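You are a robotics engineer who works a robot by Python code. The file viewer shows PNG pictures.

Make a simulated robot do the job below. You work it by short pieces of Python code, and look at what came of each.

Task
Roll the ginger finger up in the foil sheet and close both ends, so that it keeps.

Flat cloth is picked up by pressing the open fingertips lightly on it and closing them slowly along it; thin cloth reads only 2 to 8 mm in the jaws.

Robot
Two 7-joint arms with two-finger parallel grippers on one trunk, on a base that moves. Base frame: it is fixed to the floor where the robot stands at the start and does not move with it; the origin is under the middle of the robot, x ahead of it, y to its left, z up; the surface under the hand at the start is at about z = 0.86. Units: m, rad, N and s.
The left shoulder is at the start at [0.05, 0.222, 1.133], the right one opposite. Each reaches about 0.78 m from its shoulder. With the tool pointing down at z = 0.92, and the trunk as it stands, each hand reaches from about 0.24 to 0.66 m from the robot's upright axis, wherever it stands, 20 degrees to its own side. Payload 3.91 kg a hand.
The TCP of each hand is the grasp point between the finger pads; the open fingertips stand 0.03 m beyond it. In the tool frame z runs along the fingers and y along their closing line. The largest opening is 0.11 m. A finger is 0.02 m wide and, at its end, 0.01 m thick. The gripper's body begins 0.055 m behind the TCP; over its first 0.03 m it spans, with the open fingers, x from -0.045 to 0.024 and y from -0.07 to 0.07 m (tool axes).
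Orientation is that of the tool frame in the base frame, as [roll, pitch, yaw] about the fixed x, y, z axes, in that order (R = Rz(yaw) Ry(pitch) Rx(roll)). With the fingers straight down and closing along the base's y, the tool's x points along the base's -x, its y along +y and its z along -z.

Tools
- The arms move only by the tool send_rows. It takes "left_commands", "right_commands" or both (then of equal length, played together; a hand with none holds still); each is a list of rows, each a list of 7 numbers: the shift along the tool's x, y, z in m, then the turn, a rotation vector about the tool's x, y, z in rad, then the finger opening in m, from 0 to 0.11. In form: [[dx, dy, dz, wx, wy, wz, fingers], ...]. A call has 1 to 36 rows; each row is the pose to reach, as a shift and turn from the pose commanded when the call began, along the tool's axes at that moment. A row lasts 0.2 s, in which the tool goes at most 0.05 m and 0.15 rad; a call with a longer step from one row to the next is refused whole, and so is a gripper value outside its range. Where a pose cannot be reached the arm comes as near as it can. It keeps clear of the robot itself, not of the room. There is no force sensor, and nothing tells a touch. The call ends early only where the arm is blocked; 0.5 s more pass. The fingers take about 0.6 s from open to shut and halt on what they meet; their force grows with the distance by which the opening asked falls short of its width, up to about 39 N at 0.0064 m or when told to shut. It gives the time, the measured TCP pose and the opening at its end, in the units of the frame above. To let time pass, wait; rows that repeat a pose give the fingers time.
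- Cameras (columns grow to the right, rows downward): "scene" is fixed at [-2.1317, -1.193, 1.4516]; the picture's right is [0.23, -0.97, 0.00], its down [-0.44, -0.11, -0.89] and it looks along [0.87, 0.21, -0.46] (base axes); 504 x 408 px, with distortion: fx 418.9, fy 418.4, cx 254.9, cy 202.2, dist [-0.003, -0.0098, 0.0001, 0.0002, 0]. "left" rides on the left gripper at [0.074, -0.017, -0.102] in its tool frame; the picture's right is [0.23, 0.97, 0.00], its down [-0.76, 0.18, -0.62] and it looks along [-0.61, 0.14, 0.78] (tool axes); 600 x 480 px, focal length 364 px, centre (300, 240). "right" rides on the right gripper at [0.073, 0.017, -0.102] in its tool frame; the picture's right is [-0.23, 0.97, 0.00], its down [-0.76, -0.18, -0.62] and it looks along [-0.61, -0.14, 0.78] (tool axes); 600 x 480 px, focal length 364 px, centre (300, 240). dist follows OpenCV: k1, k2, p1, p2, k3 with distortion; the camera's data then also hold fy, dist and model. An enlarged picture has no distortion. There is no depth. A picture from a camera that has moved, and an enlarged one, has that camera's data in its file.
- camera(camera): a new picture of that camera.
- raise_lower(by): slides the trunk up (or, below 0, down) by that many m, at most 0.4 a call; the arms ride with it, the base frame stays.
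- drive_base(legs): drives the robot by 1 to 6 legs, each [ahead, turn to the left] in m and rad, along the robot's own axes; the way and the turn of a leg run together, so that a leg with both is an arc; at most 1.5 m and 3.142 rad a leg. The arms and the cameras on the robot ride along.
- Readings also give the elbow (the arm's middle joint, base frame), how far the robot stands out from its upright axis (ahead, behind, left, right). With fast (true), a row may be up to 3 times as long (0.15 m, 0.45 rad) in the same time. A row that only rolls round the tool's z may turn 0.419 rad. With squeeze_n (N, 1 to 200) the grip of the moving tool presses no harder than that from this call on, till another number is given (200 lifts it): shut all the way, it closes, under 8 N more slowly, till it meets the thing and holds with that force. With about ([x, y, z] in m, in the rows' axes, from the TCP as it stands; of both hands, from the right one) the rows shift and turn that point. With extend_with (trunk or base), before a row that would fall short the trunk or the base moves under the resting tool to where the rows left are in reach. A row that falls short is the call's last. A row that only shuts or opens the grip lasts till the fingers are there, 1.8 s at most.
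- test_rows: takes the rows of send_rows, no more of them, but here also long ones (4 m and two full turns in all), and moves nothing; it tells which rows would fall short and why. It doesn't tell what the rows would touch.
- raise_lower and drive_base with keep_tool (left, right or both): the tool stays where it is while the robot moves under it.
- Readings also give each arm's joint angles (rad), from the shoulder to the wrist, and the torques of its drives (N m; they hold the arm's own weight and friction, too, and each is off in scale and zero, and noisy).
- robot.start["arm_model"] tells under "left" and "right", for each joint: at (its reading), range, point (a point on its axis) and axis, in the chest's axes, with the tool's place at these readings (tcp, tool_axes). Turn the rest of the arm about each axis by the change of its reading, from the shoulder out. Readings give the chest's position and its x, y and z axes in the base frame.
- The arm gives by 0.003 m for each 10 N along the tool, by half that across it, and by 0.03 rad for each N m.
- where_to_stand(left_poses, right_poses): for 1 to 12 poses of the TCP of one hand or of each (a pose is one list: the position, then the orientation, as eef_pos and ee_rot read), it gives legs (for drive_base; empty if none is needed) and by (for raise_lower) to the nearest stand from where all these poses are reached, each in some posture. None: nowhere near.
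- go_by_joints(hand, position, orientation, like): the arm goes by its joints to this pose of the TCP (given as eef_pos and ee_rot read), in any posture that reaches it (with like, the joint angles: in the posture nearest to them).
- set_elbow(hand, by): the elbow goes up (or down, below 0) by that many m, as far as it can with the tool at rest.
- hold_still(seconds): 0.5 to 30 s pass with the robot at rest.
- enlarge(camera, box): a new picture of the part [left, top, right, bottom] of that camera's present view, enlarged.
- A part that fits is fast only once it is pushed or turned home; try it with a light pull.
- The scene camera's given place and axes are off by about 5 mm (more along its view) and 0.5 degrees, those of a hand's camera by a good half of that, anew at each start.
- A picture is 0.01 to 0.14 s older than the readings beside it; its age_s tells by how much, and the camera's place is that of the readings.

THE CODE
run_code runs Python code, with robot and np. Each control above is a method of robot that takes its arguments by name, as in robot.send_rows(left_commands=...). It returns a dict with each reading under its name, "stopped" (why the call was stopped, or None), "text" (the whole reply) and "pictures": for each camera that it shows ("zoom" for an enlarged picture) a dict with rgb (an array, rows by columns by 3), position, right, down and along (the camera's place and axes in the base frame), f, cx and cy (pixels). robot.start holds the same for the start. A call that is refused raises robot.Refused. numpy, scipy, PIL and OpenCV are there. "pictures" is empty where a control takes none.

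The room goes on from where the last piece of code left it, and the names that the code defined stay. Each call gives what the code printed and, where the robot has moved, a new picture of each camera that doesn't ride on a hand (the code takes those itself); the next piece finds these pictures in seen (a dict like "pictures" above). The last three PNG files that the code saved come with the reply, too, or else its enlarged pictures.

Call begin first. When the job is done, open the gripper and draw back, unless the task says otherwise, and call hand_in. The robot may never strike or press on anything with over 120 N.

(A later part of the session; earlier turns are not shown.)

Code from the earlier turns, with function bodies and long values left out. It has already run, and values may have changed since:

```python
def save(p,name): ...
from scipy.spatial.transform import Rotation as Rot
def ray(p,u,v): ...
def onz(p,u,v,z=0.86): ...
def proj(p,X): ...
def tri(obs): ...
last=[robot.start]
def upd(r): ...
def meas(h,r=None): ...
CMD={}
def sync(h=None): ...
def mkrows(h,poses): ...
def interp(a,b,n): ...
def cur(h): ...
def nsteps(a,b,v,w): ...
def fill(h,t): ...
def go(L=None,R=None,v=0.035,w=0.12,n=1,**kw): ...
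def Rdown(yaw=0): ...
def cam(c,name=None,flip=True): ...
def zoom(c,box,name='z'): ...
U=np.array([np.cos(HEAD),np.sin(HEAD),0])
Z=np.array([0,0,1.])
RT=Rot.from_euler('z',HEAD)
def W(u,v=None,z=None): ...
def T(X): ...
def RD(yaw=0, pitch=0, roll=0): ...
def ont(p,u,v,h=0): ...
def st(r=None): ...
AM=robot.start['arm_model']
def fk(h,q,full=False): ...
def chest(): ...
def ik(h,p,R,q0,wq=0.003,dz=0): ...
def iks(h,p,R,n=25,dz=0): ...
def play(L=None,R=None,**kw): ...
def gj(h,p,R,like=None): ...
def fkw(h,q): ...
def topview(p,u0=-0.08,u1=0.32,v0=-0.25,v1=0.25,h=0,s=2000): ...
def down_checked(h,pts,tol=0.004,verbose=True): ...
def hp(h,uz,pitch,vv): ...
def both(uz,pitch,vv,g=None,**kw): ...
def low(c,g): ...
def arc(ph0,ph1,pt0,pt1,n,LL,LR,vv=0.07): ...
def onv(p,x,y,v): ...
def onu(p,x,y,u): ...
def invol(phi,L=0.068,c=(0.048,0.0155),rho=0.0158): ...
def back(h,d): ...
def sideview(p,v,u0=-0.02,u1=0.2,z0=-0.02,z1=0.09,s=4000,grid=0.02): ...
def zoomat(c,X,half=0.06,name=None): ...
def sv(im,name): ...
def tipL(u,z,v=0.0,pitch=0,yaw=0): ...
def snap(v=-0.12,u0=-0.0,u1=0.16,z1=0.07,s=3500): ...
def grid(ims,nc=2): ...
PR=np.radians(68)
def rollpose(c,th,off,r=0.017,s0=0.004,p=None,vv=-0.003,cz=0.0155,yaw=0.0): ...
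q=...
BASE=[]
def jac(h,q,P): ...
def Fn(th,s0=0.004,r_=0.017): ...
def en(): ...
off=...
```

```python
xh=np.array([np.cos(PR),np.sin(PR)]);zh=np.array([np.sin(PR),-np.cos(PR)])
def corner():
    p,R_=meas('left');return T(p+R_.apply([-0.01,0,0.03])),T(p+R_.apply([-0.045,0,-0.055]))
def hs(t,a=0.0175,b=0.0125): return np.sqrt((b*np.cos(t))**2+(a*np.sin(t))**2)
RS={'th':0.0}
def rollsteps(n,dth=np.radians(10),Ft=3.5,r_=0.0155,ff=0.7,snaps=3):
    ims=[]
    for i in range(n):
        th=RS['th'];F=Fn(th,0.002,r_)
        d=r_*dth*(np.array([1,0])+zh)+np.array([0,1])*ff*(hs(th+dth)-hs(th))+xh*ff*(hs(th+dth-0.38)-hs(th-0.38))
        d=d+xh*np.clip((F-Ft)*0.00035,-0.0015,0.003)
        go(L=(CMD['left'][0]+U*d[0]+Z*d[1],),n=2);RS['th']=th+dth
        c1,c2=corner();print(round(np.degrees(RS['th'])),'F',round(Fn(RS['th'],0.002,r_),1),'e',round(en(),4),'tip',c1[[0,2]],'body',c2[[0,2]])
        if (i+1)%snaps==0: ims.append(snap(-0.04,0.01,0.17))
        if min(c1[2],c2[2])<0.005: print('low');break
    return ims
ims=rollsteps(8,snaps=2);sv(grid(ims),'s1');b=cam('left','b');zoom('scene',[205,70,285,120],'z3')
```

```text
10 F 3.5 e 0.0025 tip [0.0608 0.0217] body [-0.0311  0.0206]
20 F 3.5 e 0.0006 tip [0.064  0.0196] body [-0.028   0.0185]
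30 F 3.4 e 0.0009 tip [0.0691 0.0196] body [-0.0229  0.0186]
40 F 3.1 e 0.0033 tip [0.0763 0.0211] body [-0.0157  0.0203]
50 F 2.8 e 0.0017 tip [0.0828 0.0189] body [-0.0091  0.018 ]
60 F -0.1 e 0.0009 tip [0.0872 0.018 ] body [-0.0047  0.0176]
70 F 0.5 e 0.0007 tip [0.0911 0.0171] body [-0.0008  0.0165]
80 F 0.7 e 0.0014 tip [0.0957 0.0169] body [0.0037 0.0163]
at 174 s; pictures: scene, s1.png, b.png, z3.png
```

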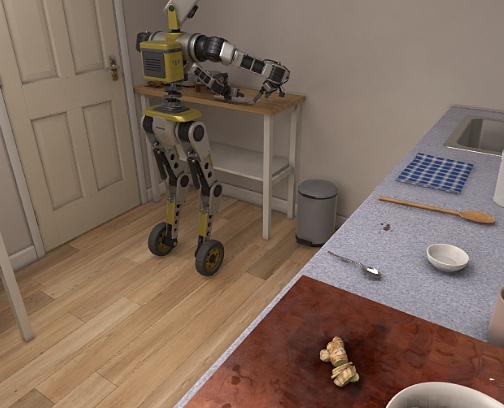

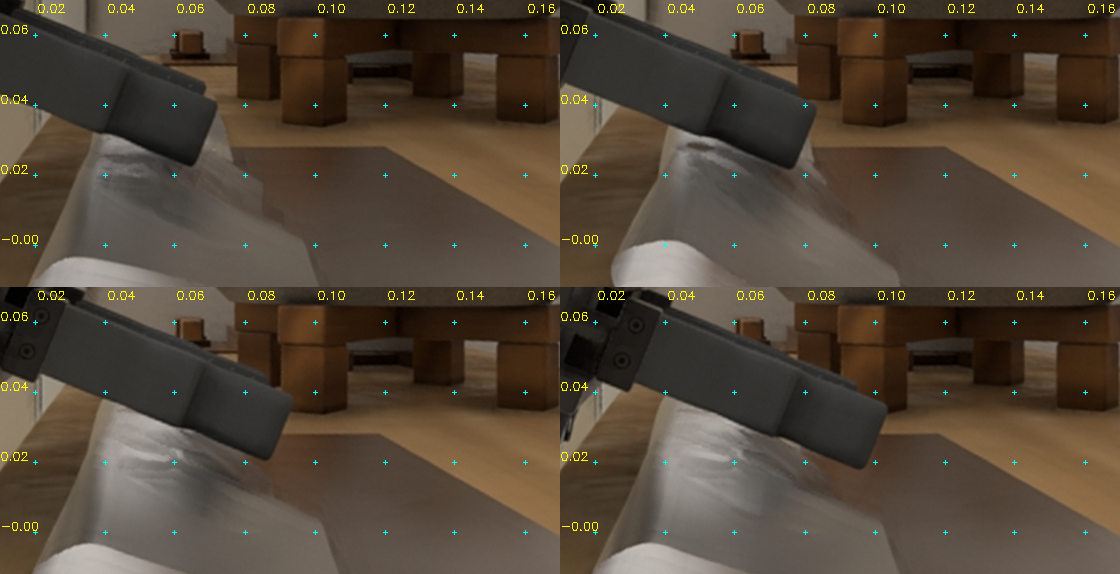

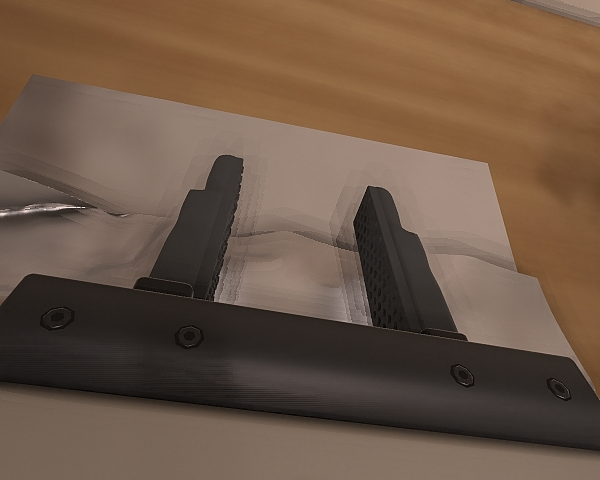

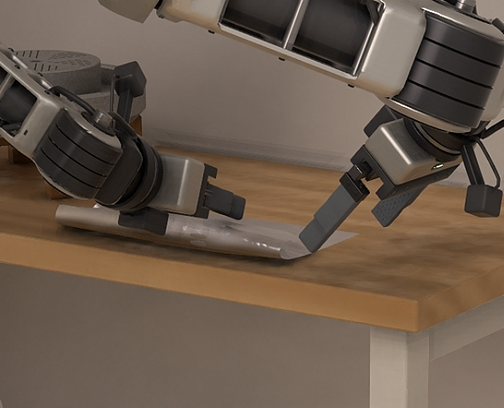

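```python
ims=[snap(-0.04,0.01,0.17)]
go(L=(CMD['left'][0]+Z*0.012,),v=0.003);ims.append(snap(-0.04,0.01,0.17))
go(L=(CMD['left'][0]+Z*0.06-U*0.03,),v=0.015);ims.append(snap(-0.04,0.01,0.17));ims.append(snap(-0.12,0.01,0.17))
sv(grid(ims),'s1')
go(L=(W(0.06,0.0,0.14),RD(-np.pi,0.5),0.11))
b=zoomat('left',(0.07,0,0.02),0.16);print(T(b['position']));sv(topview(b,u0=-0.01,u1=0.18,v0=-0.15,v1=0.15,h=0.015,s=3500),'top')
```

```text
[0.0772 0.0171 0.2663]
at 178 s; pictures: scene, s1.png, top.png
```

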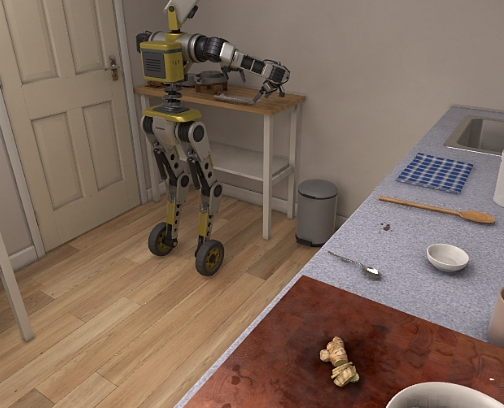

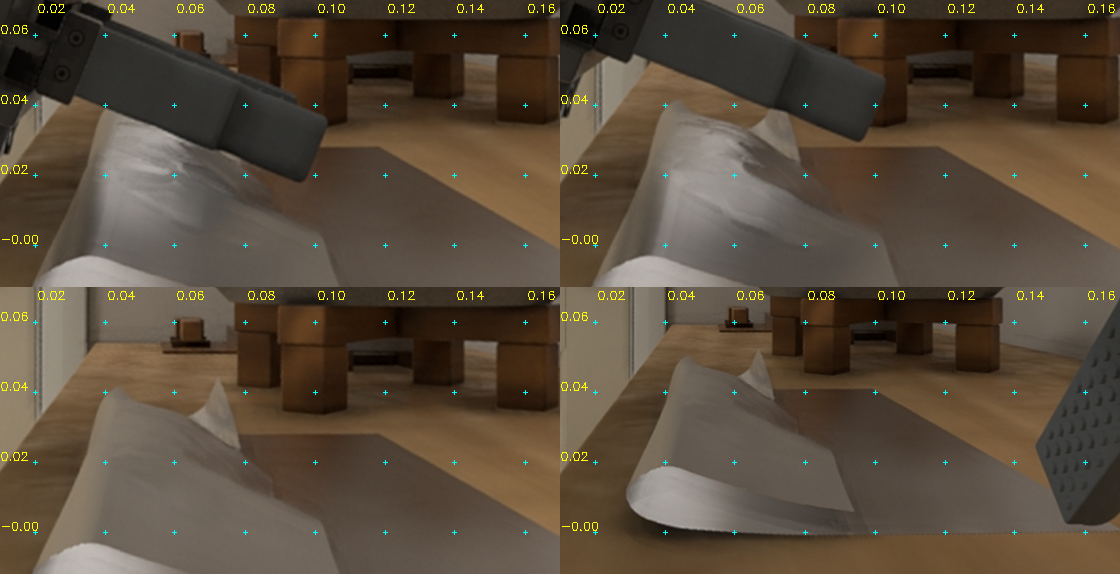

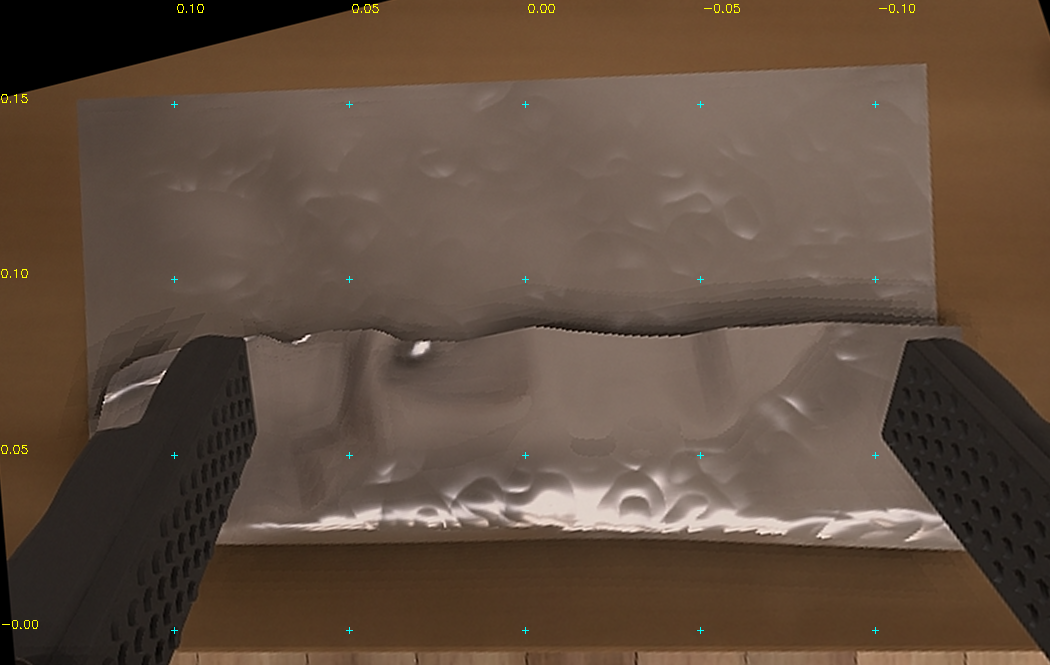

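```python
from scipy.spatial import cKDTree
def boxpts(lo,hi,d=0.005):
    g=[np.linspace(a,b,max(2,int((b-a)/d)+1)) for a,b in zip(lo,hi)];P=np.stack(np.meshgrid(*g,indexing='ij'),-1).reshape(-1,3)
    return P[(np.isclose(P,lo)|np.isclose(P,hi)).any(1)]
def handpts(g,h):
    s=1 if h=='right' else -1
    return np.vstack([boxpts([-0.045,-0.07,-0.12],[0.026,0.07,-0.055]),boxpts([-0.045,-0.045,-0.2],[0.045,0.045,-0.12]),boxpts([0.05,s*0.017-0.022,-0.135],[0.1,s*0.017+0.022,-0.09]),
      boxpts([-0.01,g/2,0.012],[0.01,g/2+0.01,0.03]),boxpts([-0.01,-g/2-0.01,0.012],[0.01,-g/2,0.03]),boxpts([-0.01,g/2,-0.055],[0.01,g/2+0.016,0.012]),boxpts([-0.01,-g/2-0.016,-0.055],[0.01,-g/2,0.012])])
def wpts(h,p,R_,g): return T(p+R_.apply(handpts(g,h)))
def clear(L_,R__):
    return cKDTree(wpts('left',*L_)).query(wpts('right',*R__))[0].min()
TILT=np.radians(20)
def gp(h,c,pitch,dv=0.016,d=0.008,back=0.0,tilt=None):
    # grasp pose round an axis along v through c=(u,v,z)
    tilt=TILT if tilt is None else tilt
    s=1 if h=='left' else -1
    R_=RT*Rot.from_euler('y',-np.radians(pitch))*Rot.from_euler('x',-s*tilt)*Rdown(-s*np.pi/2)
    return W(c[0],c[1]+s*dv,c[2])-R_.apply([0,0,0.03-d+back]),R_
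c=(0.06,-0.03,0.035)
for tl in [10,15,20,25]:
    print(tl,[round(clear((*gp('left',c,-a_,tilt=np.radians(tl)),0.045),(*gp('right',c,a_,tilt=np.radians(tl)),0.05)),4) for a_ in [30,35,40,45]],wpts('right',*gp('right',c,45,tilt=np.radians(tl)),0.05)[:,2].min())
def ikd(h,p,R_,q,du,dz): return ik(h,p-U*du,R_,q,dz=dz)
for du,dz in [(0.08,0.0),(0.12,0.0),(0.12,-0.06),(0.15,0.02)]:
  for h in ['left','right']:
    q=np.array([1.45,0.4,-1.5,1.5,1.5,-1.5,-0.5])
    for pt in [0,45,0,-25,-45]:
        q,e=ikd(h,*gp(h,c,pt),q,du,dz)
        if abs(pt)==45:print(du,dz,h,pt,q.round(2),round(e,3))
```

```text
10 [np.float64(0.0008), np.float64(0.0008), np.float64(0.0009), np.float64(0.0156)] 0.00345247069622101
15 [np.float64(0.0009), np.float64(0.0018), np.float64(0.0013), np.float64(0.0195)] 0.0029570340244109423
20 [np.float64(0.0011), np.float64(0.0023), np.float64(0.0056), np.float64(0.0244)] 0.0025171108368817747
25 [np.float64(0.0157), np.float64(0.0158), np.float64(0.017), np.float64(0.0267)] 0.002136049214723323
0.08 0.0 left 45 [ 0.98  0.5  -1.63  2.1   0.15 -1.24  0.05] 0.0
0.08 0.0 left -45 [ 1.07  0.03 -1.09  0.76  1.67 -1.86 -0.71] 0.0
0.08 0.0 right 45 [ 0.89  0.72 -1.53  2.21  0.14 -1.15 -0.04] 0.0
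0.08 0.0 right -45 [ 1.05  0.21 -1.11  0.91  1.74 -1.88 -0.72] 0.0
0.12 0.0 left 45 [ 0.98  0.49 -1.71  2.21  0.07 -1.35  0.14] 0.0
0.12 0.0 left -45 [ 1.    0.16 -1.14  1.08  1.74 -1.79 -0.55] 0.0
0.12 0.0 right 45 [ 0.88  0.73 -1.62  2.32  0.04 -1.24  0.05] 0.0
0.12 0.0 right -45 [ 0.99  0.34 -1.16  1.2   1.81 -1.8  -0.58] 0.0
0.12 -0.06 left 45 [ 1.15  0.48 -1.68  2.32  0.27 -1.45  0.17] 0.0
0.12 -0.06 left -45 [ 1.08  0.2  -1.12  1.2   1.85 -1.83 -0.41] 0.0
0.12 -0.06 right 45 [ 1.05  0.73 -1.59  2.44  0.24 -1.36  0.06] 0.0
0.12 -0.06 right -45 [ 1.08  0.38 -1.15  1.3   1.91 -1.84 -0.45] 0.0
0.15 0.02 left 45 [ 0.92  0.48 -1.79  2.23 -0.04 -1.39  0.2 ] 0.0
0.15 0.02 left -45 [ 0.93  0.22 -1.18  1.22  1.74 -1.72 -0.5 ] 0.0
0.15 0.02 right 45 [ 0.81  0.72 -1.7   2.34 -0.1  -1.27  0.1 ] 0.0
0.15 0.02 right -45 [ 0.93  0.4  -1.2   1.32  1.81 -1.72 -0.55] 0.0
at 178 s; pictures: none, as the robot has not moved
```

```python
TILT=np.radians(25)
go(L=(W(0.05,0.03,0.15),RD(-np.pi/2),0.05))
r=upd(robot.drive_base(legs=[[0.13,0]],keep_tool='both'));sync();st()
c0=np.array([0.045,-0.002,0.0125])
go(L=gp('left',c0,0,d=0.0055,back=0.05),R=(W(0.065,-0.19,0.05),RD(np.pi/2,0,0.75)),v=0.02)
go(L=gp('left',c0,0,d=0.0055,back=0.022),v=0.01);st()
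ims=[snap(0.0,0.0,0.16)]
go(L=gp('left',c0,0,d=0.0055,back=0.010),v=0.004);ims.append(snap(0.0,0.0,0.16))
sv(grid(ims),'s1');b=cam('left','b')
```

```text
left [0.0502 0.0293 0.1509] w 0.0499 err [0. 0. 0.] rot [0. 0. 0.] q [ 1.29  0.35 -1.3   1.95  1.38 -1.83 -0.04]
right [ 0.0707 -0.1885  0.0505] w 0.11 err [0. 0. 0.] rot [0. 0. 0.] q [ 0.79  1.17 -1.18  1.9   1.88 -0.93 -1.16]
stopped None t 184.9 chest [-0.3068 -0.0009  0.3467]
left [0.0439 0.0342 0.0544] w 0.0499 err [-0.0011  0.0006 -0.0002] rot [ 0.001 -0.003 -0.001] q [ 0.94  0.64 -1.29  2.04  1.2  -1.27 -0.29]
right [ 0.0649 -0.1913  0.049 ] w 0.11 err [-0.0001 -0.0013 -0.001 ] rot [ 0.004  0.002 -0.   ] q [ 0.78  1.18 -1.18  1.92  1.88 -0.93 -1.16]
stopped None t 187.9 chest [-0.3057 -0.001   0.3463]
at 189 s; pictures: scene, s1.png, b.png
```

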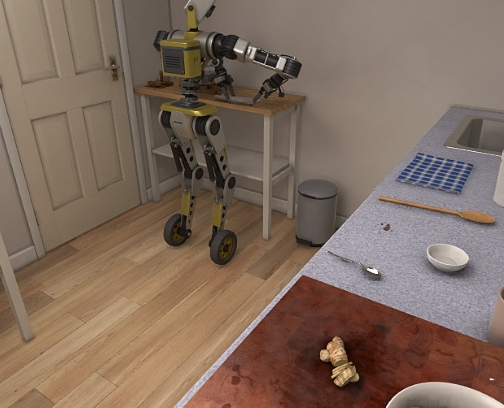

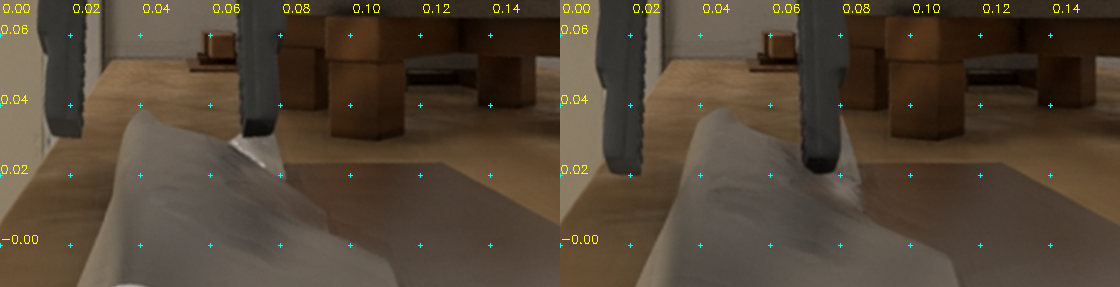

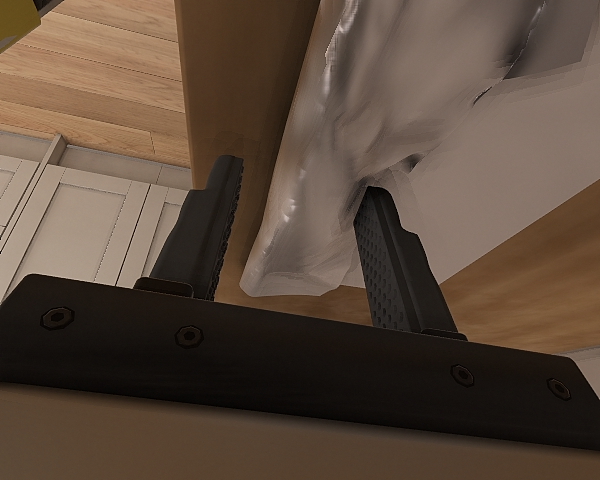

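```python
c0=np.array([0.047,-0.002,0.0125])
go(L=gp('left',c0,0,d=0.0055),v=0.003);st();ims=[snap(0.0,0.0,0.16)]
go(L=(None,None,0.0),squeeze_n=12);st();ims.append(snap(0.0,0.0,0.16))
sv(grid(ims),'s1');b=cam('left','b')
```

```text
left [0.0439 0.0226 0.0352] w 0.0499 err [-0.0031 -0.0017  0.0005] rot [ 0.001 -0.003 -0.001] q [ 0.92  0.61 -1.31  1.99  1.15 -1.24 -0.3 ]
right [ 0.0648 -0.1914  0.049 ] w 0.11 err [-0.0002 -0.0014 -0.001 ] rot [ 0.004  0.002 -0.   ] q [ 0.78  1.18 -1.18  1.92  1.88 -0.93 -1.16]
stopped None t 190.2 chest [-0.3058 -0.001   0.3463]
left [0.0438 0.0226 0.0352] w 0.0343 err [-0.0032 -0.0018  0.0005] rot [ 0.001 -0.003 -0.001] q [ 0.92  0.61 -1.31  1.99  1.15 -1.24 -0.3 ]
right [ 0.0648 -0.1914  0.049 ] w 0.11 err [-0.0002 -0.0014 -0.001 ] rot [ 0.004  0.002 -0.   ] q [ 0.78  1.18 -1.18  1.92  1.88 -0.93 -1.16]
stopped None t 192.0 chest [-0.3057 -0.001   0.3463]
at 192 s; pictures: scene, s1.png, b.png
```

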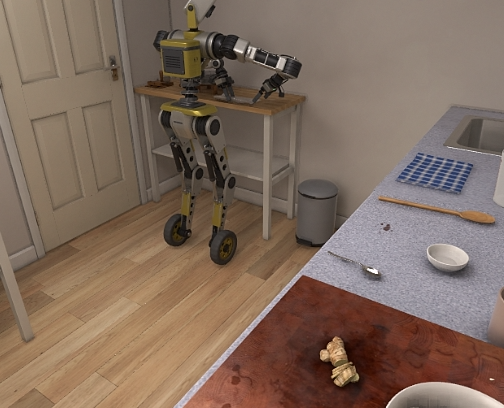

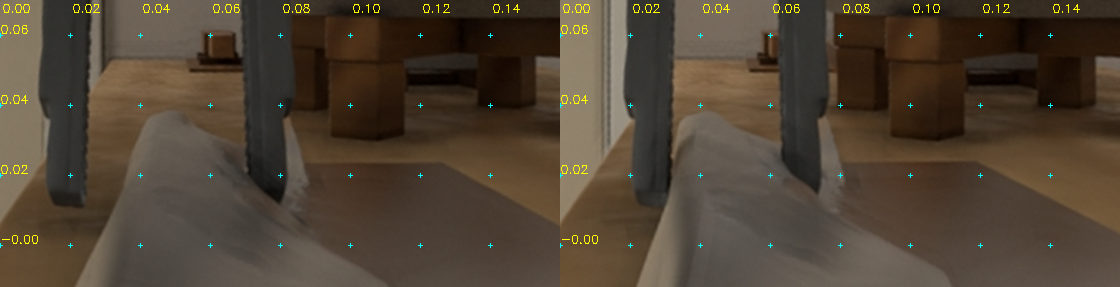

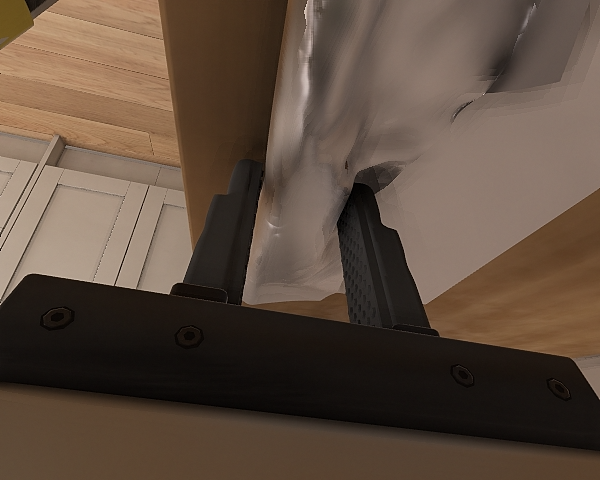

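```python
def Hc(p,w=0.035,d=0.008,m=0.004):
    p=np.radians(abs(p));return (w/2+0.010)*np.sin(p)+(d*np.cos(TILT)+0.01*np.sin(TILT))*np.cos(p)+m
def turn(h,c_a,c_b,p_a,p_b,d,w,step=4,hfun=None,dv=0.016):
    n=max(2,int(abs(p_b-p_a)/step));P=[]
    for t in np.arange(1,n+1)/n:
        c=np.array(c_a)+(np.array(c_b)-np.array(c_a))*t;p=p_a+(p_b-p_a)*t
        c[2]=max(c[2] if hfun is None else hfun(p),Hc(p,w,d))
        P.append((*gp(h,c,p,d=d,dv=dv),0.0))
    return play(**{h[0].upper():P})
ims=[]
cs=[(0.045,-0.002,0.0125),(0.049,-0.002,0.02),(0.053,-0.002,0.028),(0.057,-0.002,0.034)]
for i in range(3):
    turn('left',cs[i],cs[i+1],-15*i,-15*(i+1),0.0055,0.035,step=3);ims.append(snap(-0.12,0.0,0.16))
ims.append(snap(0,0.0,0.16))
st();sv(grid(ims),'s1');b=cam('left','b');zoom('scene',[205,70,285,120],'z3')
```

```text
left [0.0715 0.0231 0.0504] w 0.034 err [-0.0012 -0.0013  0.0007] rot [-0.004 -0.004 -0.   ] q [ 0.99  0.34 -1.21  1.26  1.88 -1.66 -0.54]
right [ 0.0649 -0.1913  0.0489] w 0.11 err [-0.0001 -0.0013 -0.0011] rot [ 0.004  0.002 -0.   ] q [ 0.78  1.18 -1.18  1.92  1.88 -0.93 -1.16]
stopped None t 196.3 chest [-0.3056 -0.001   0.3466]
at 196 s; pictures: scene, s1.png, b.png, z3.png
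```

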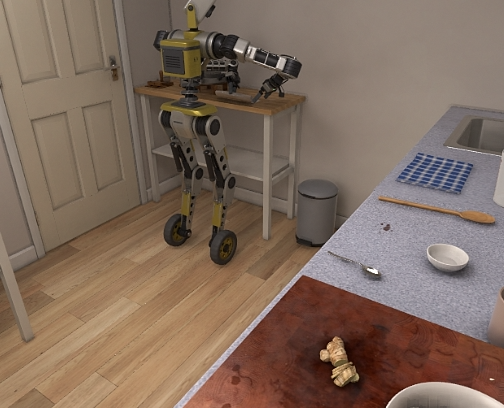

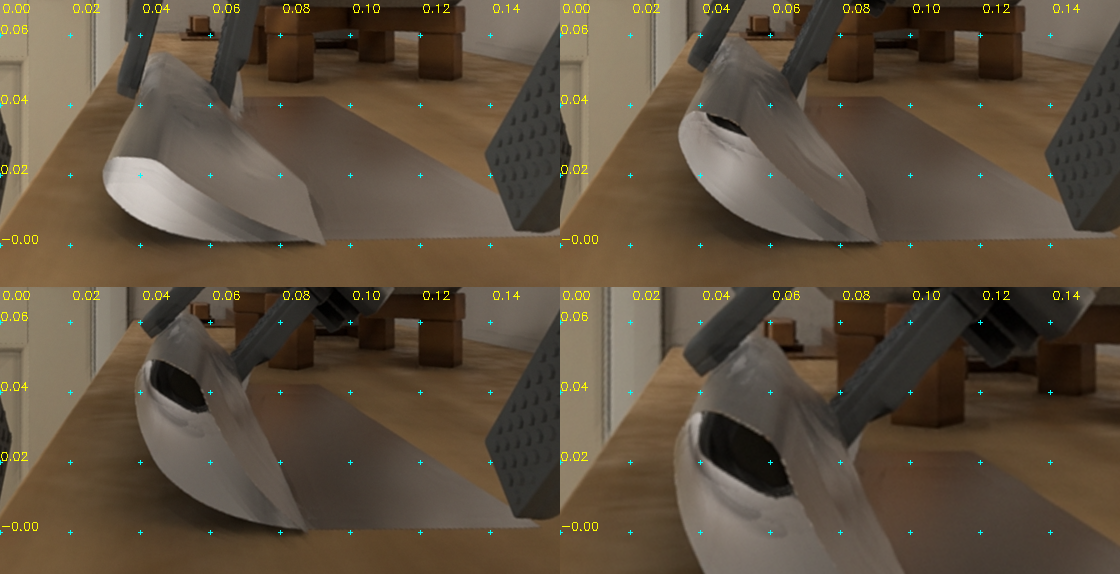

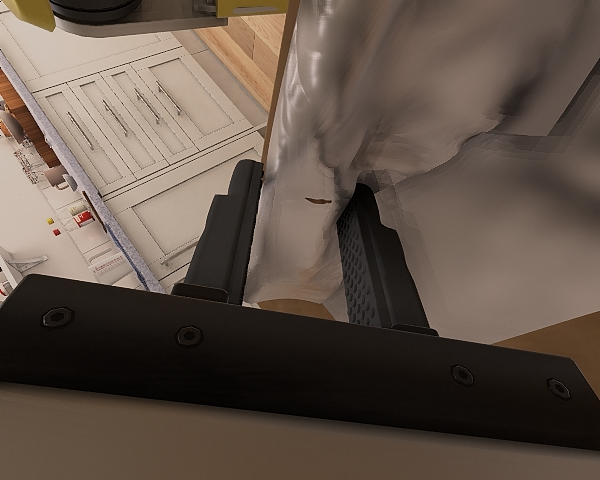

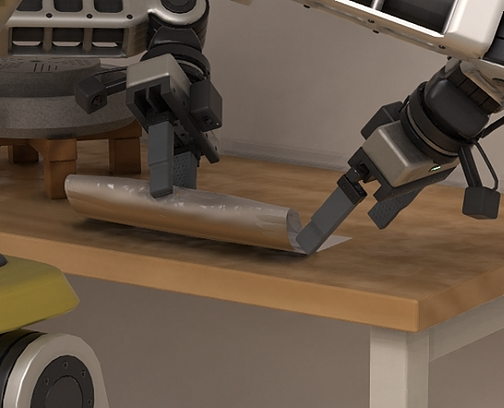

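```python
c1=np.array([0.057,-0.002,0.038])
go(L=gp('left',c1,-45,d=0.0055),n=2)
cB=c1+[-0.002,0,0.0]
go(R=(W(0.05,-0.19,0.12),RD(np.pi/2,0,0.6),0.08),v=0.025)
p_,R_=gp('right',cB,45,back=0.07,dv=0.018)
go(R=(p_,R_,0.052),v=0.025);st()
print('clear',clear((*meas('left'),0.034),(*gp('right',cB,45,dv=0.018),0.052)))
go(R=gp('right',cB,45,back=0.03,dv=0.018),v=0.01);st()
a=cam('right','a');zoom('scene',[205,70,285,120],'z3')
```

```text
STOPPED None ['right hand out of reach, approached as far as the arm can: row 5 (row 5: joint 4 at its end (1 is at the shoulder); short by 0.018 m and 0.105 rad)']
left [0.0717 0.0235 0.0536] w 0.034 err [0. 0. 0.] rot [0. 0. 0.] q [ 0.99  0.34 -1.21  1.27  1.88 -1.66 -0.53]
right [ 0.0179 -0.1132  0.1055] w 0.0681 err [0. 0. 0.] rot [0. 0. 0.] q [ 0.84  1.12 -1.26  2.51  0.77 -1.01 -0.24]
stopped None t 200.2 chest [-0.3073 -0.0019  0.3461]
Traceback (most recent call last):
  File "code50", line 6, in <module>
    go(R=(p_,R_,0.052),v=0.025);st()
    ~~^^^^^^^^^^^^^^^^^^^^^^^^^
  File "code3", line 51, in go
    return play(P.get('left'),P.get('right'),**kw)
  File "code10", line 13, in play
    print('STOPPED',r['stopped'],bad); sync(); st(); raise RuntimeError('move fell short')
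                                                     ^^^^^^^^^^^^^^^^^^^^^^^^^^^^^^^^^^^^^
RuntimeError: move fell short
at 200 s; pictures: scene
```

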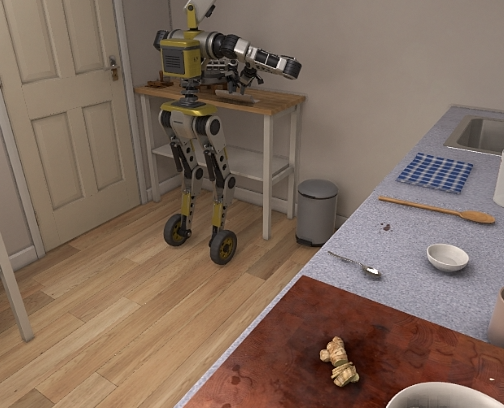

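```python
r=upd(robot.drive_base(legs=[[-0.04,0]],keep_tool='both'));sync();st()
go(L=gp('left',c1,-45,d=0.0055),n=2)
p_,R_=gp('right',cB,45,back=0.055,dv=0.018)
go(R=(p_,R_,0.052),v=0.02);st()
print('clear',clear((*meas('left'),0.034),(*gp('right',cB,45,dv=0.018),0.052)))
go(R=gp('right',cB,45,back=0.03,dv=0.018),v=0.01);st()
a=cam('right','a');zoom('scene',[205,70,285,120],'z3')
```

```text
left [0.0722 0.0234 0.0543] w 0.034 err [0. 0. 0.] rot [0. 0. 0.] q [ 1.06  0.24 -1.2   1.01  1.87 -1.74 -0.65]
right [ 0.0192 -0.1125  0.1047] w 0.0613 err [0. 0. 0.] rot [0. 0. 0.] q [ 0.9   1.06 -1.24  2.37  0.89 -0.99 -0.35]
stopped None t 202.4 chest [-0.3463 -0.0015  0.3466]
left [0.073  0.0241 0.0522] w 0.034 err [ 0.0003 -0.0003 -0.0015] rot [-0.003 -0.006  0.   ] q [ 1.06  0.24 -1.2   1.01  1.87 -1.74 -0.66]
right [ 0.0054 -0.0533  0.0883] w 0.0524 err [-0.0002 -0.0007  0.001 ] rot [-0.004  0.002 -0.002] q [ 0.72  0.78 -1.36  2.43  0.14 -1.22 -0.15]
stopped None t 204.7 chest [-0.3462 -0.0016  0.3466]
clear 0.02533568697503762
left [0.073  0.0243 0.0521] w 0.034 err [ 0.0002 -0.0001 -0.0016] rot [-0.003 -0.006  0.   ] q [ 1.06  0.24 -1.2   1.01  1.87 -1.74 -0.66]
right [ 0.0213 -0.0424  0.0724] w 0.0524 err [-0.0004 -0.0004  0.0011] rot [-0.004  0.002  0.   ] q [ 0.72  0.74 -1.37  2.34  0.13 -1.18 -0.16]
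stopped None t 205.7 chest [-0.3463 -0.0015  0.3466]
at 206 s; pictures: scene, a.png, z3.png
```

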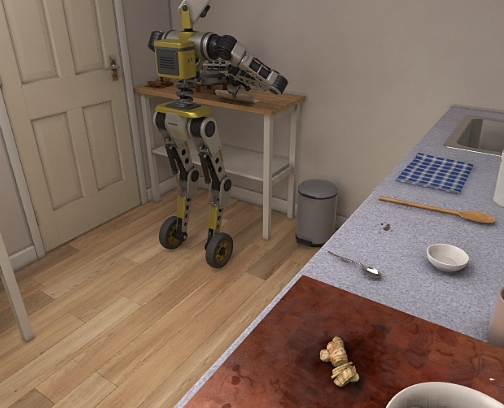

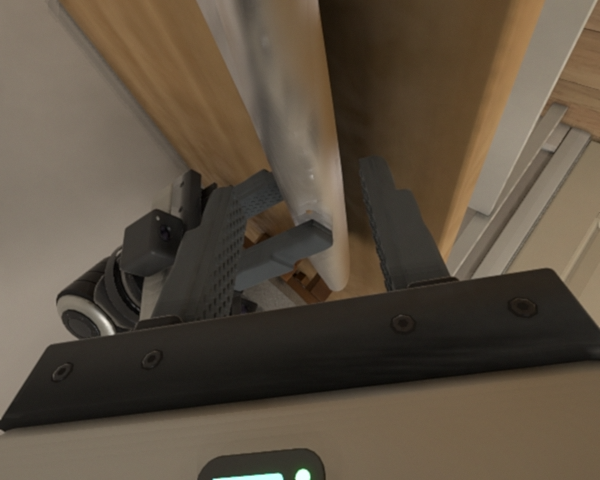

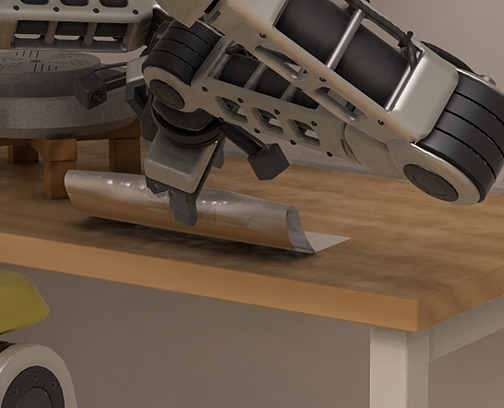

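```python
go(R=gp('right',cB,45,dv=0.018),v=0.006);st()
a=cam('right','a0')
go(R=(None,None,0.0),squeeze_n=12);st()
a=cam('right','a');b=cam('left','b')
```

```text
left [0.073  0.0243 0.0522] w 0.034 err [ 0.0002 -0.0001 -0.0015] rot [-0.003 -0.006  0.   ] q [ 1.06  0.24 -1.2   1.01  1.87 -1.74 -0.66]
right [ 0.0414 -0.0308  0.0518] w 0.0524 err [ 0.0005 -0.0015 -0.0003] rot [-0.004  0.002  0.   ] q [ 0.71  0.68 -1.38  2.22  0.12 -1.11 -0.17]
stopped None t 207.2 chest [-0.3463 -0.0015  0.3466]
left [0.073  0.0243 0.0522] w 0.034 err [ 0.0003 -0.0001 -0.0015] rot [-0.006 -0.006  0.002] q [ 1.06  0.24 -1.2   1.01  1.87 -1.74 -0.66]
right [ 0.0414 -0.0308  0.0516] w 0.0301 err [ 0.0005 -0.0015 -0.0005] rot [-0.003  0.003  0.   ] q [ 0.71  0.68 -1.38  2.22  0.12 -1.11 -0.17]
stopped None t 209.1 chest [-0.3463 -0.0015  0.3466]
at 209 s; pictures: scene, a0.png, a.png, b.png
```

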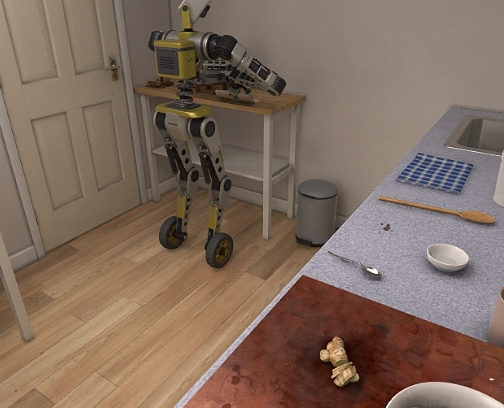

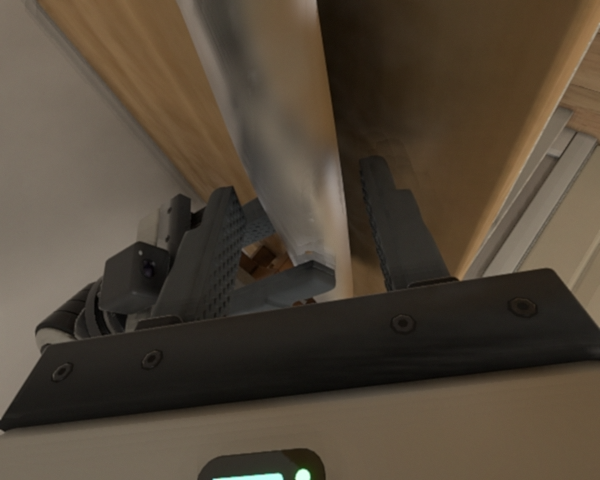

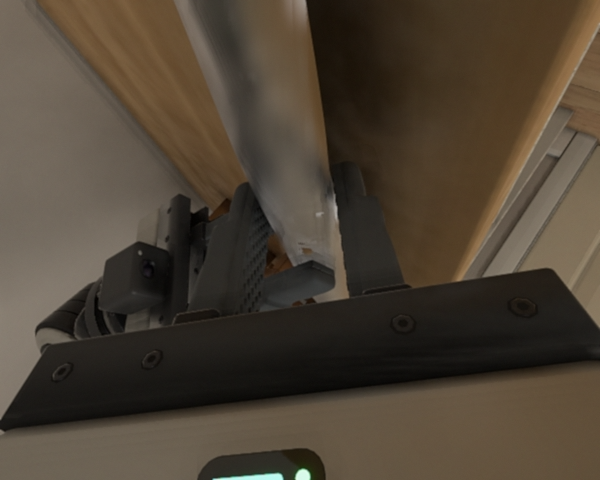

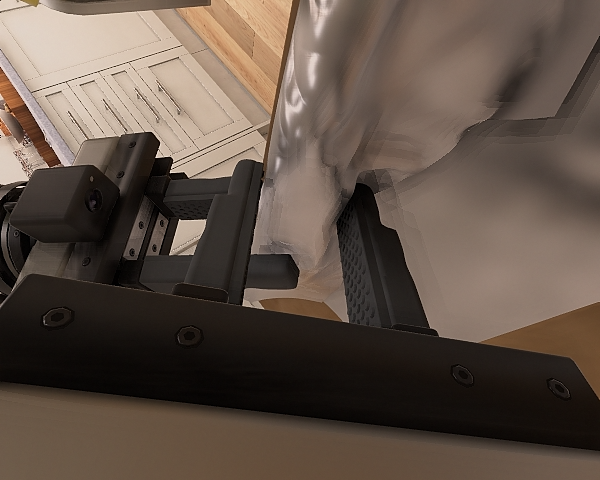

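```python
go(L=(None,None,0.046),n=3)
go(L=gp('left',c1,-45,d=0.0055,back=0.045),v=0.008)
go(L=(*gp('left',c1+[0,0.05,0],-10,back=0.075),0.09),v=0.02);st()
b0=cam('left','b0')
c2=np.array([0.06,-0.002,0.034])
turn('right',cB,c2,45,0,0.008,0.03,dv=0.018);st()
b=cam('left','b');a=cam('right','a');zoom('scene',[205,70,285,120],'z3')
```

```text
left [0.071  0.1066 0.1245] w 0.0898 err [-0.0012  0.0016 -0.0001] rot [ 0.001 -0.     0.003] q [ 1.09  0.71 -1.11  1.77  1.63 -1.5  -0.56]
right [ 0.0416 -0.0311  0.0519] w 0.0264 err [ 0.0007 -0.0018 -0.0002] rot [-0.004  0.001 -0.   ] q [ 0.71  0.68 -1.38  2.22  0.12 -1.11 -0.17]
stopped None t 213.9 chest [-0.345  -0.0031  0.3456]
left [0.0706 0.1068 0.1246] w 0.0898 err [-0.0016  0.0018  0.    ] rot [0.003 0.001 0.003] q [ 1.09  0.71 -1.11  1.77  1.63 -1.5  -0.57]
right [ 0.0597 -0.0308  0.0552] w 0.0261 err [-0.0003 -0.0015  0.0013] rot [-0.     0.003  0.   ] q [ 0.97  0.56 -1.23  1.82  1.27 -1.28 -0.44]
stopped None t 216.6 chest [-0.3454 -0.0022  0.3458]
at 217 s; pictures: scene, b.png, a.png, z3.png
```

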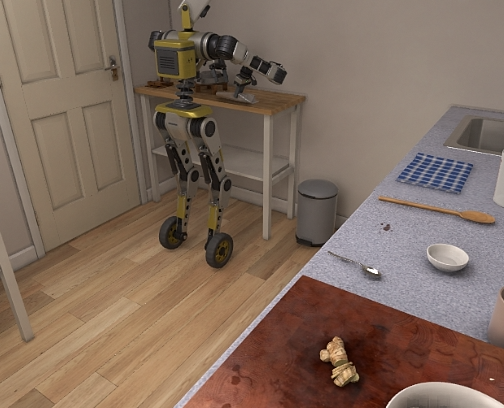

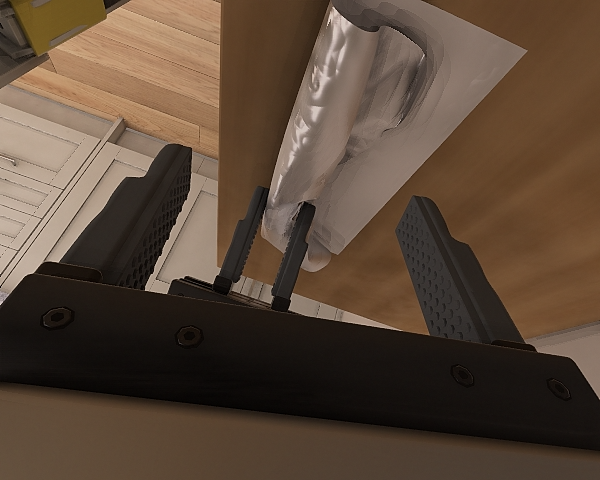

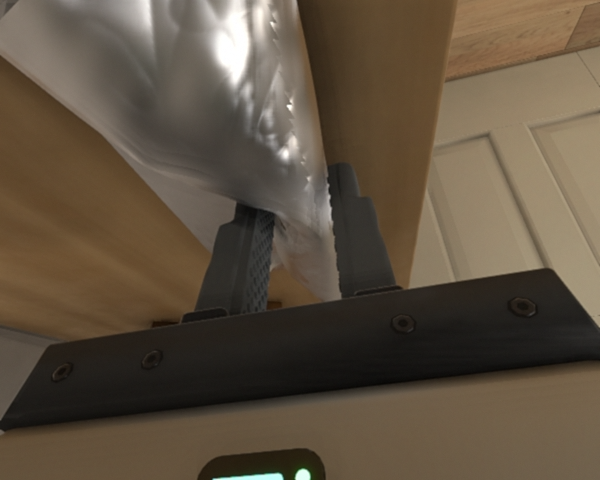

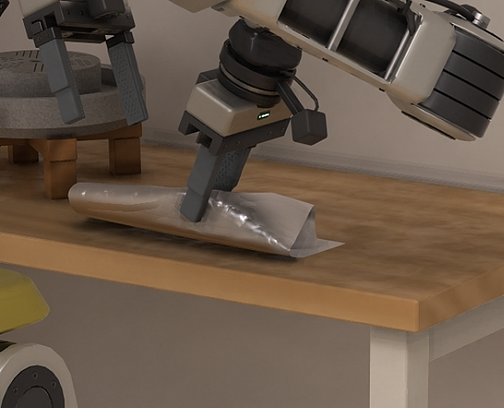

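```python
zoomat('left',(0.07,0.0,0.02),0.09,'zl')
zoom('scene',[235,85,270,110],'z3')
go(L=(W(0.11,0.08,0.14),RD(-np.pi/2,-0.45,0.0),0.11),v=0.02);st()
b=cam('left','b')
```

```text
left [0.1101 0.0814 0.1391] w 0.1096 err [ 0.0001  0.0014 -0.0009] rot [-0.     0.002  0.   ] q [ 1.42  0.29 -1.44  1.17  1.76 -1.88 -0.64]
right [ 0.0597 -0.0303  0.0551] w 0.0261 err [-0.0003 -0.001   0.0012] rot [-0.001  0.001  0.   ] q [ 0.98  0.56 -1.23  1.82  1.27 -1.29 -0.44]
stopped None t 218.0 chest [-0.3462 -0.0015  0.3453]
at 218 s; pictures: scene, zl.png, z3.png, b.png
```

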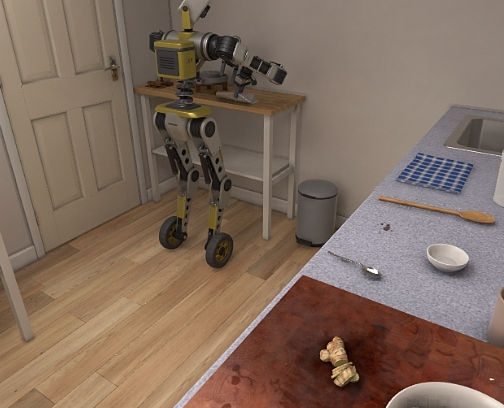

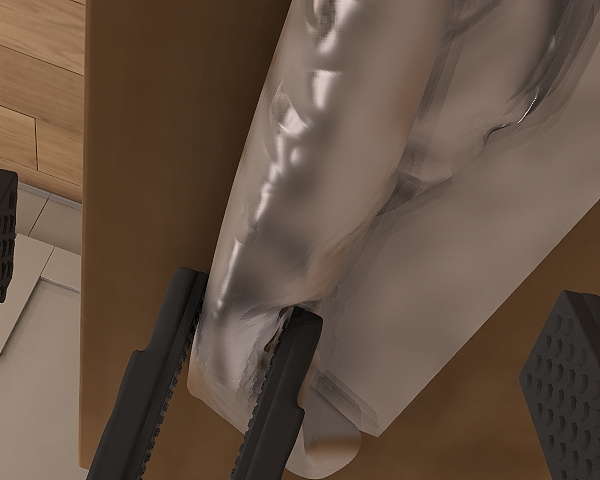

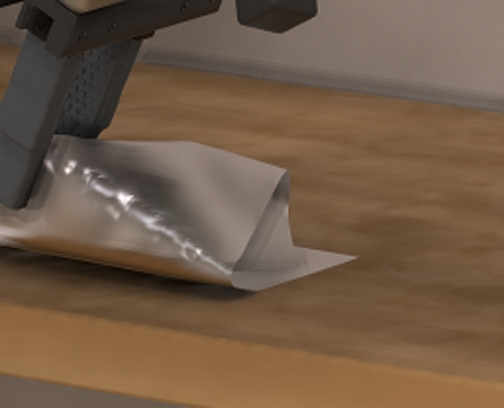

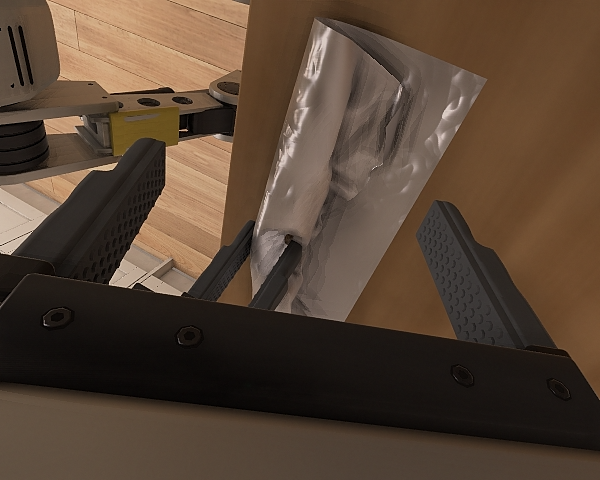

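```python
sv(topview(b,u0=-0.01,u1=0.18,v0=-0.15,v1=0.15,h=0.003,s=2500),'top0')
go(L=(W(0.07,0.11,0.135),RD(-np.pi/2,-0.2,-0.2),0.10),v=0.02)
c3=np.array([0.06,-0.002,0.021])
go(R=gp('right',c3,0,dv=0.018),v=0.003);st()
zoom('scene',[215,78,275,118],'z2')
c4=np.array([0.072,-0.002,0.021])
turn('right',c3,c4,0,-45,0.008,0.03,dv=0.018,step=3);st()
b=cam('left','b');zoom('scene',[215,78,275,118],'z3')
```

```text
left [0.0697 0.1106 0.1346] w 0.1006 err [-0.0003  0.0006 -0.0004] rot [-0.001 -0.     0.   ] q [ 1.38  0.65 -1.41  1.72  1.7  -1.56 -0.53]
right [ 0.0604 -0.0312  0.0459] w 0.0261 err [ 0.0004 -0.0019  0.005 ] rot [ 0.005 -0.003  0.002] q [ 0.96  0.56 -1.24  1.81  1.25 -1.26 -0.46]
stopped None t 220.3 chest [-0.3467 -0.0008  0.3464]
left [0.0701 0.1105 0.1344] w 0.1006 err [ 0.0001  0.0005 -0.0006] rot [ 0.001  0.002 -0.   ] q [ 1.38  0.65 -1.41  1.72  1.7  -1.56 -0.53]
right [ 0.0861 -0.0296  0.0434] w 0.0261 err [-0.     -0.0003 -0.0005] rot [-0.004 -0.002  0.001] q [ 1.05  0.2  -1.16  0.9   1.82 -1.78 -0.72]
stopped None t 223.8 chest [-0.3463 -0.001   0.3462]
at 224 s; pictures: scene, z2.png, b.png, z3.png
```

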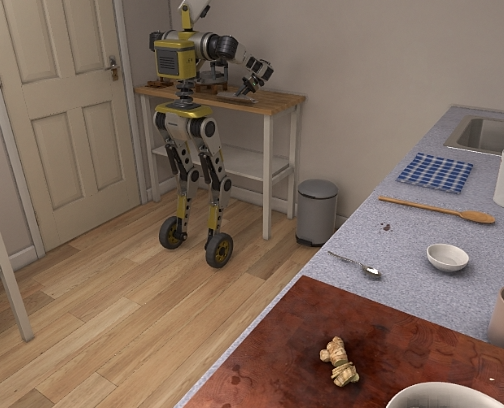

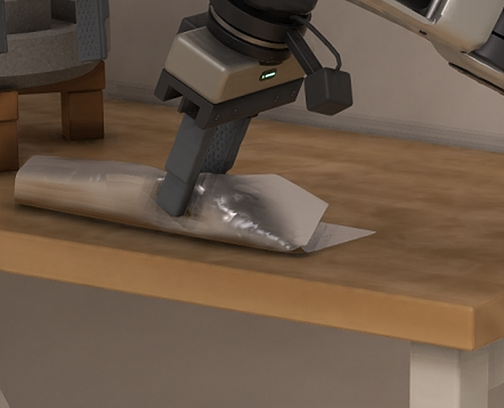

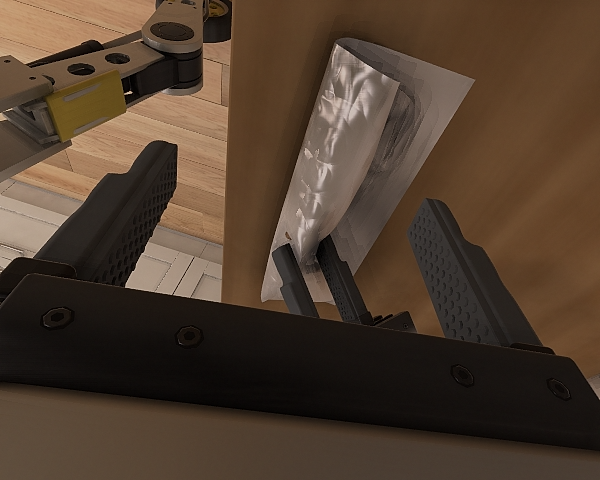

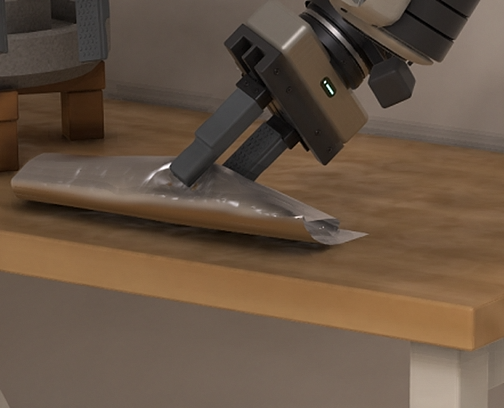

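```python
c5=np.array([0.070,-0.002,0.042])
go(R=gp('right',c5,-45,dv=0.018),v=0.004)
cA=c5+[-0.003,0,-0.003]
go(L=(*gp('left',cA+[0,0.02,0],20,back=0.07),0.062),v=0.02)
go(L=gp('left',cA,45,back=0.05,dv=0.018),v=0.015)
go(L=gp('left',cA,45,back=0.032,dv=0.018),v=0.01);st()
b=cam('left','b');a=cam('right','a');zoom('scene',[215,78,275,118],'z3')
```

```text
left [0.0323 0.0386 0.0736] w 0.0622 err [-0.0001 -0.0003 -0.    ] rot [ 0.    -0.     0.002] q [ 0.96  0.74 -1.59  2.3   0.15 -1.12  0.01]
right [ 0.0834 -0.0303  0.0545] w 0.0261 err [-0.0007 -0.001  -0.0016] rot [ 0.001  0.001 -0.001] q [ 1.07  0.22 -1.18  0.94  1.86 -1.77 -0.69]
stopped None t 228.7 chest [-0.3463 -0.001   0.3467]
at 229 s; pictures: scene, b.png, a.png, z3.png
```

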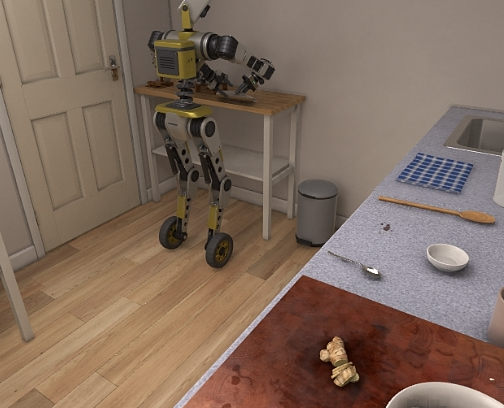

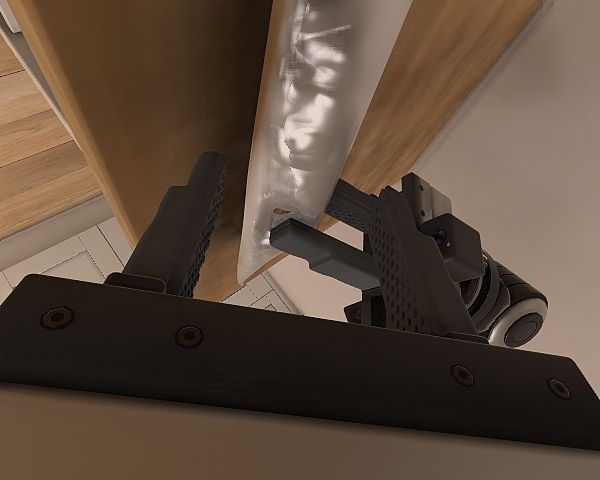

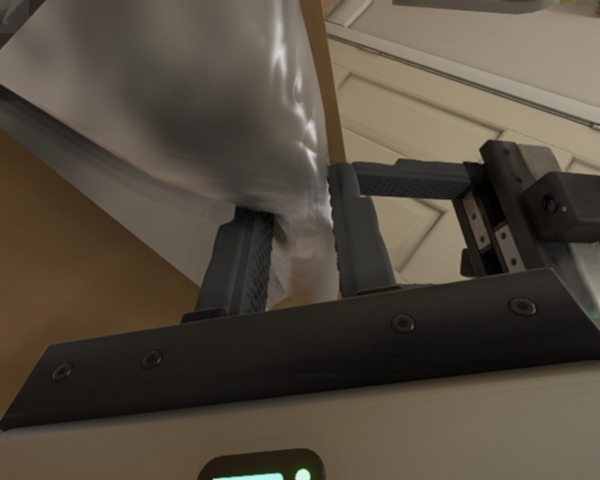

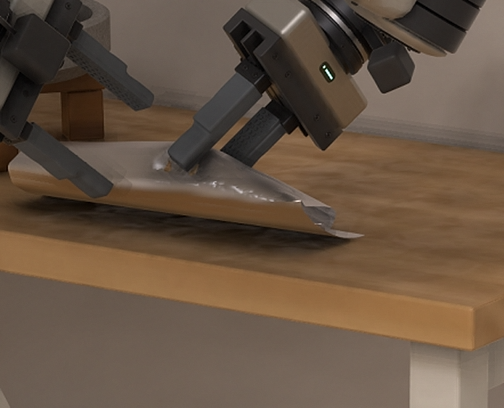

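```python
go(L=gp('left',cA,45,dv=0.018,d=0.009),v=0.006)
go(L=(None,None,0.0),squeeze_n=12);st()
b=cam('left','b')
```

```text
left [0.053  0.024  0.0516] w 0.035 err [-0.0005 -0.0009 -0.0009] rot [ 0.007  0.008 -0.006] q [ 0.95  0.67 -1.59  2.17  0.16 -1.06 -0.01]
right [ 0.0859 -0.0307  0.056 ] w 0.0261 err [ 0.0018 -0.0014 -0.0001] rot [ 0.001 -0.    -0.002] q [ 1.07  0.22 -1.18  0.94  1.86 -1.77 -0.69]
stopped None t 232.7 chest [-0.3463 -0.001   0.3467]
at 233 s; pictures: scene, b.png
```

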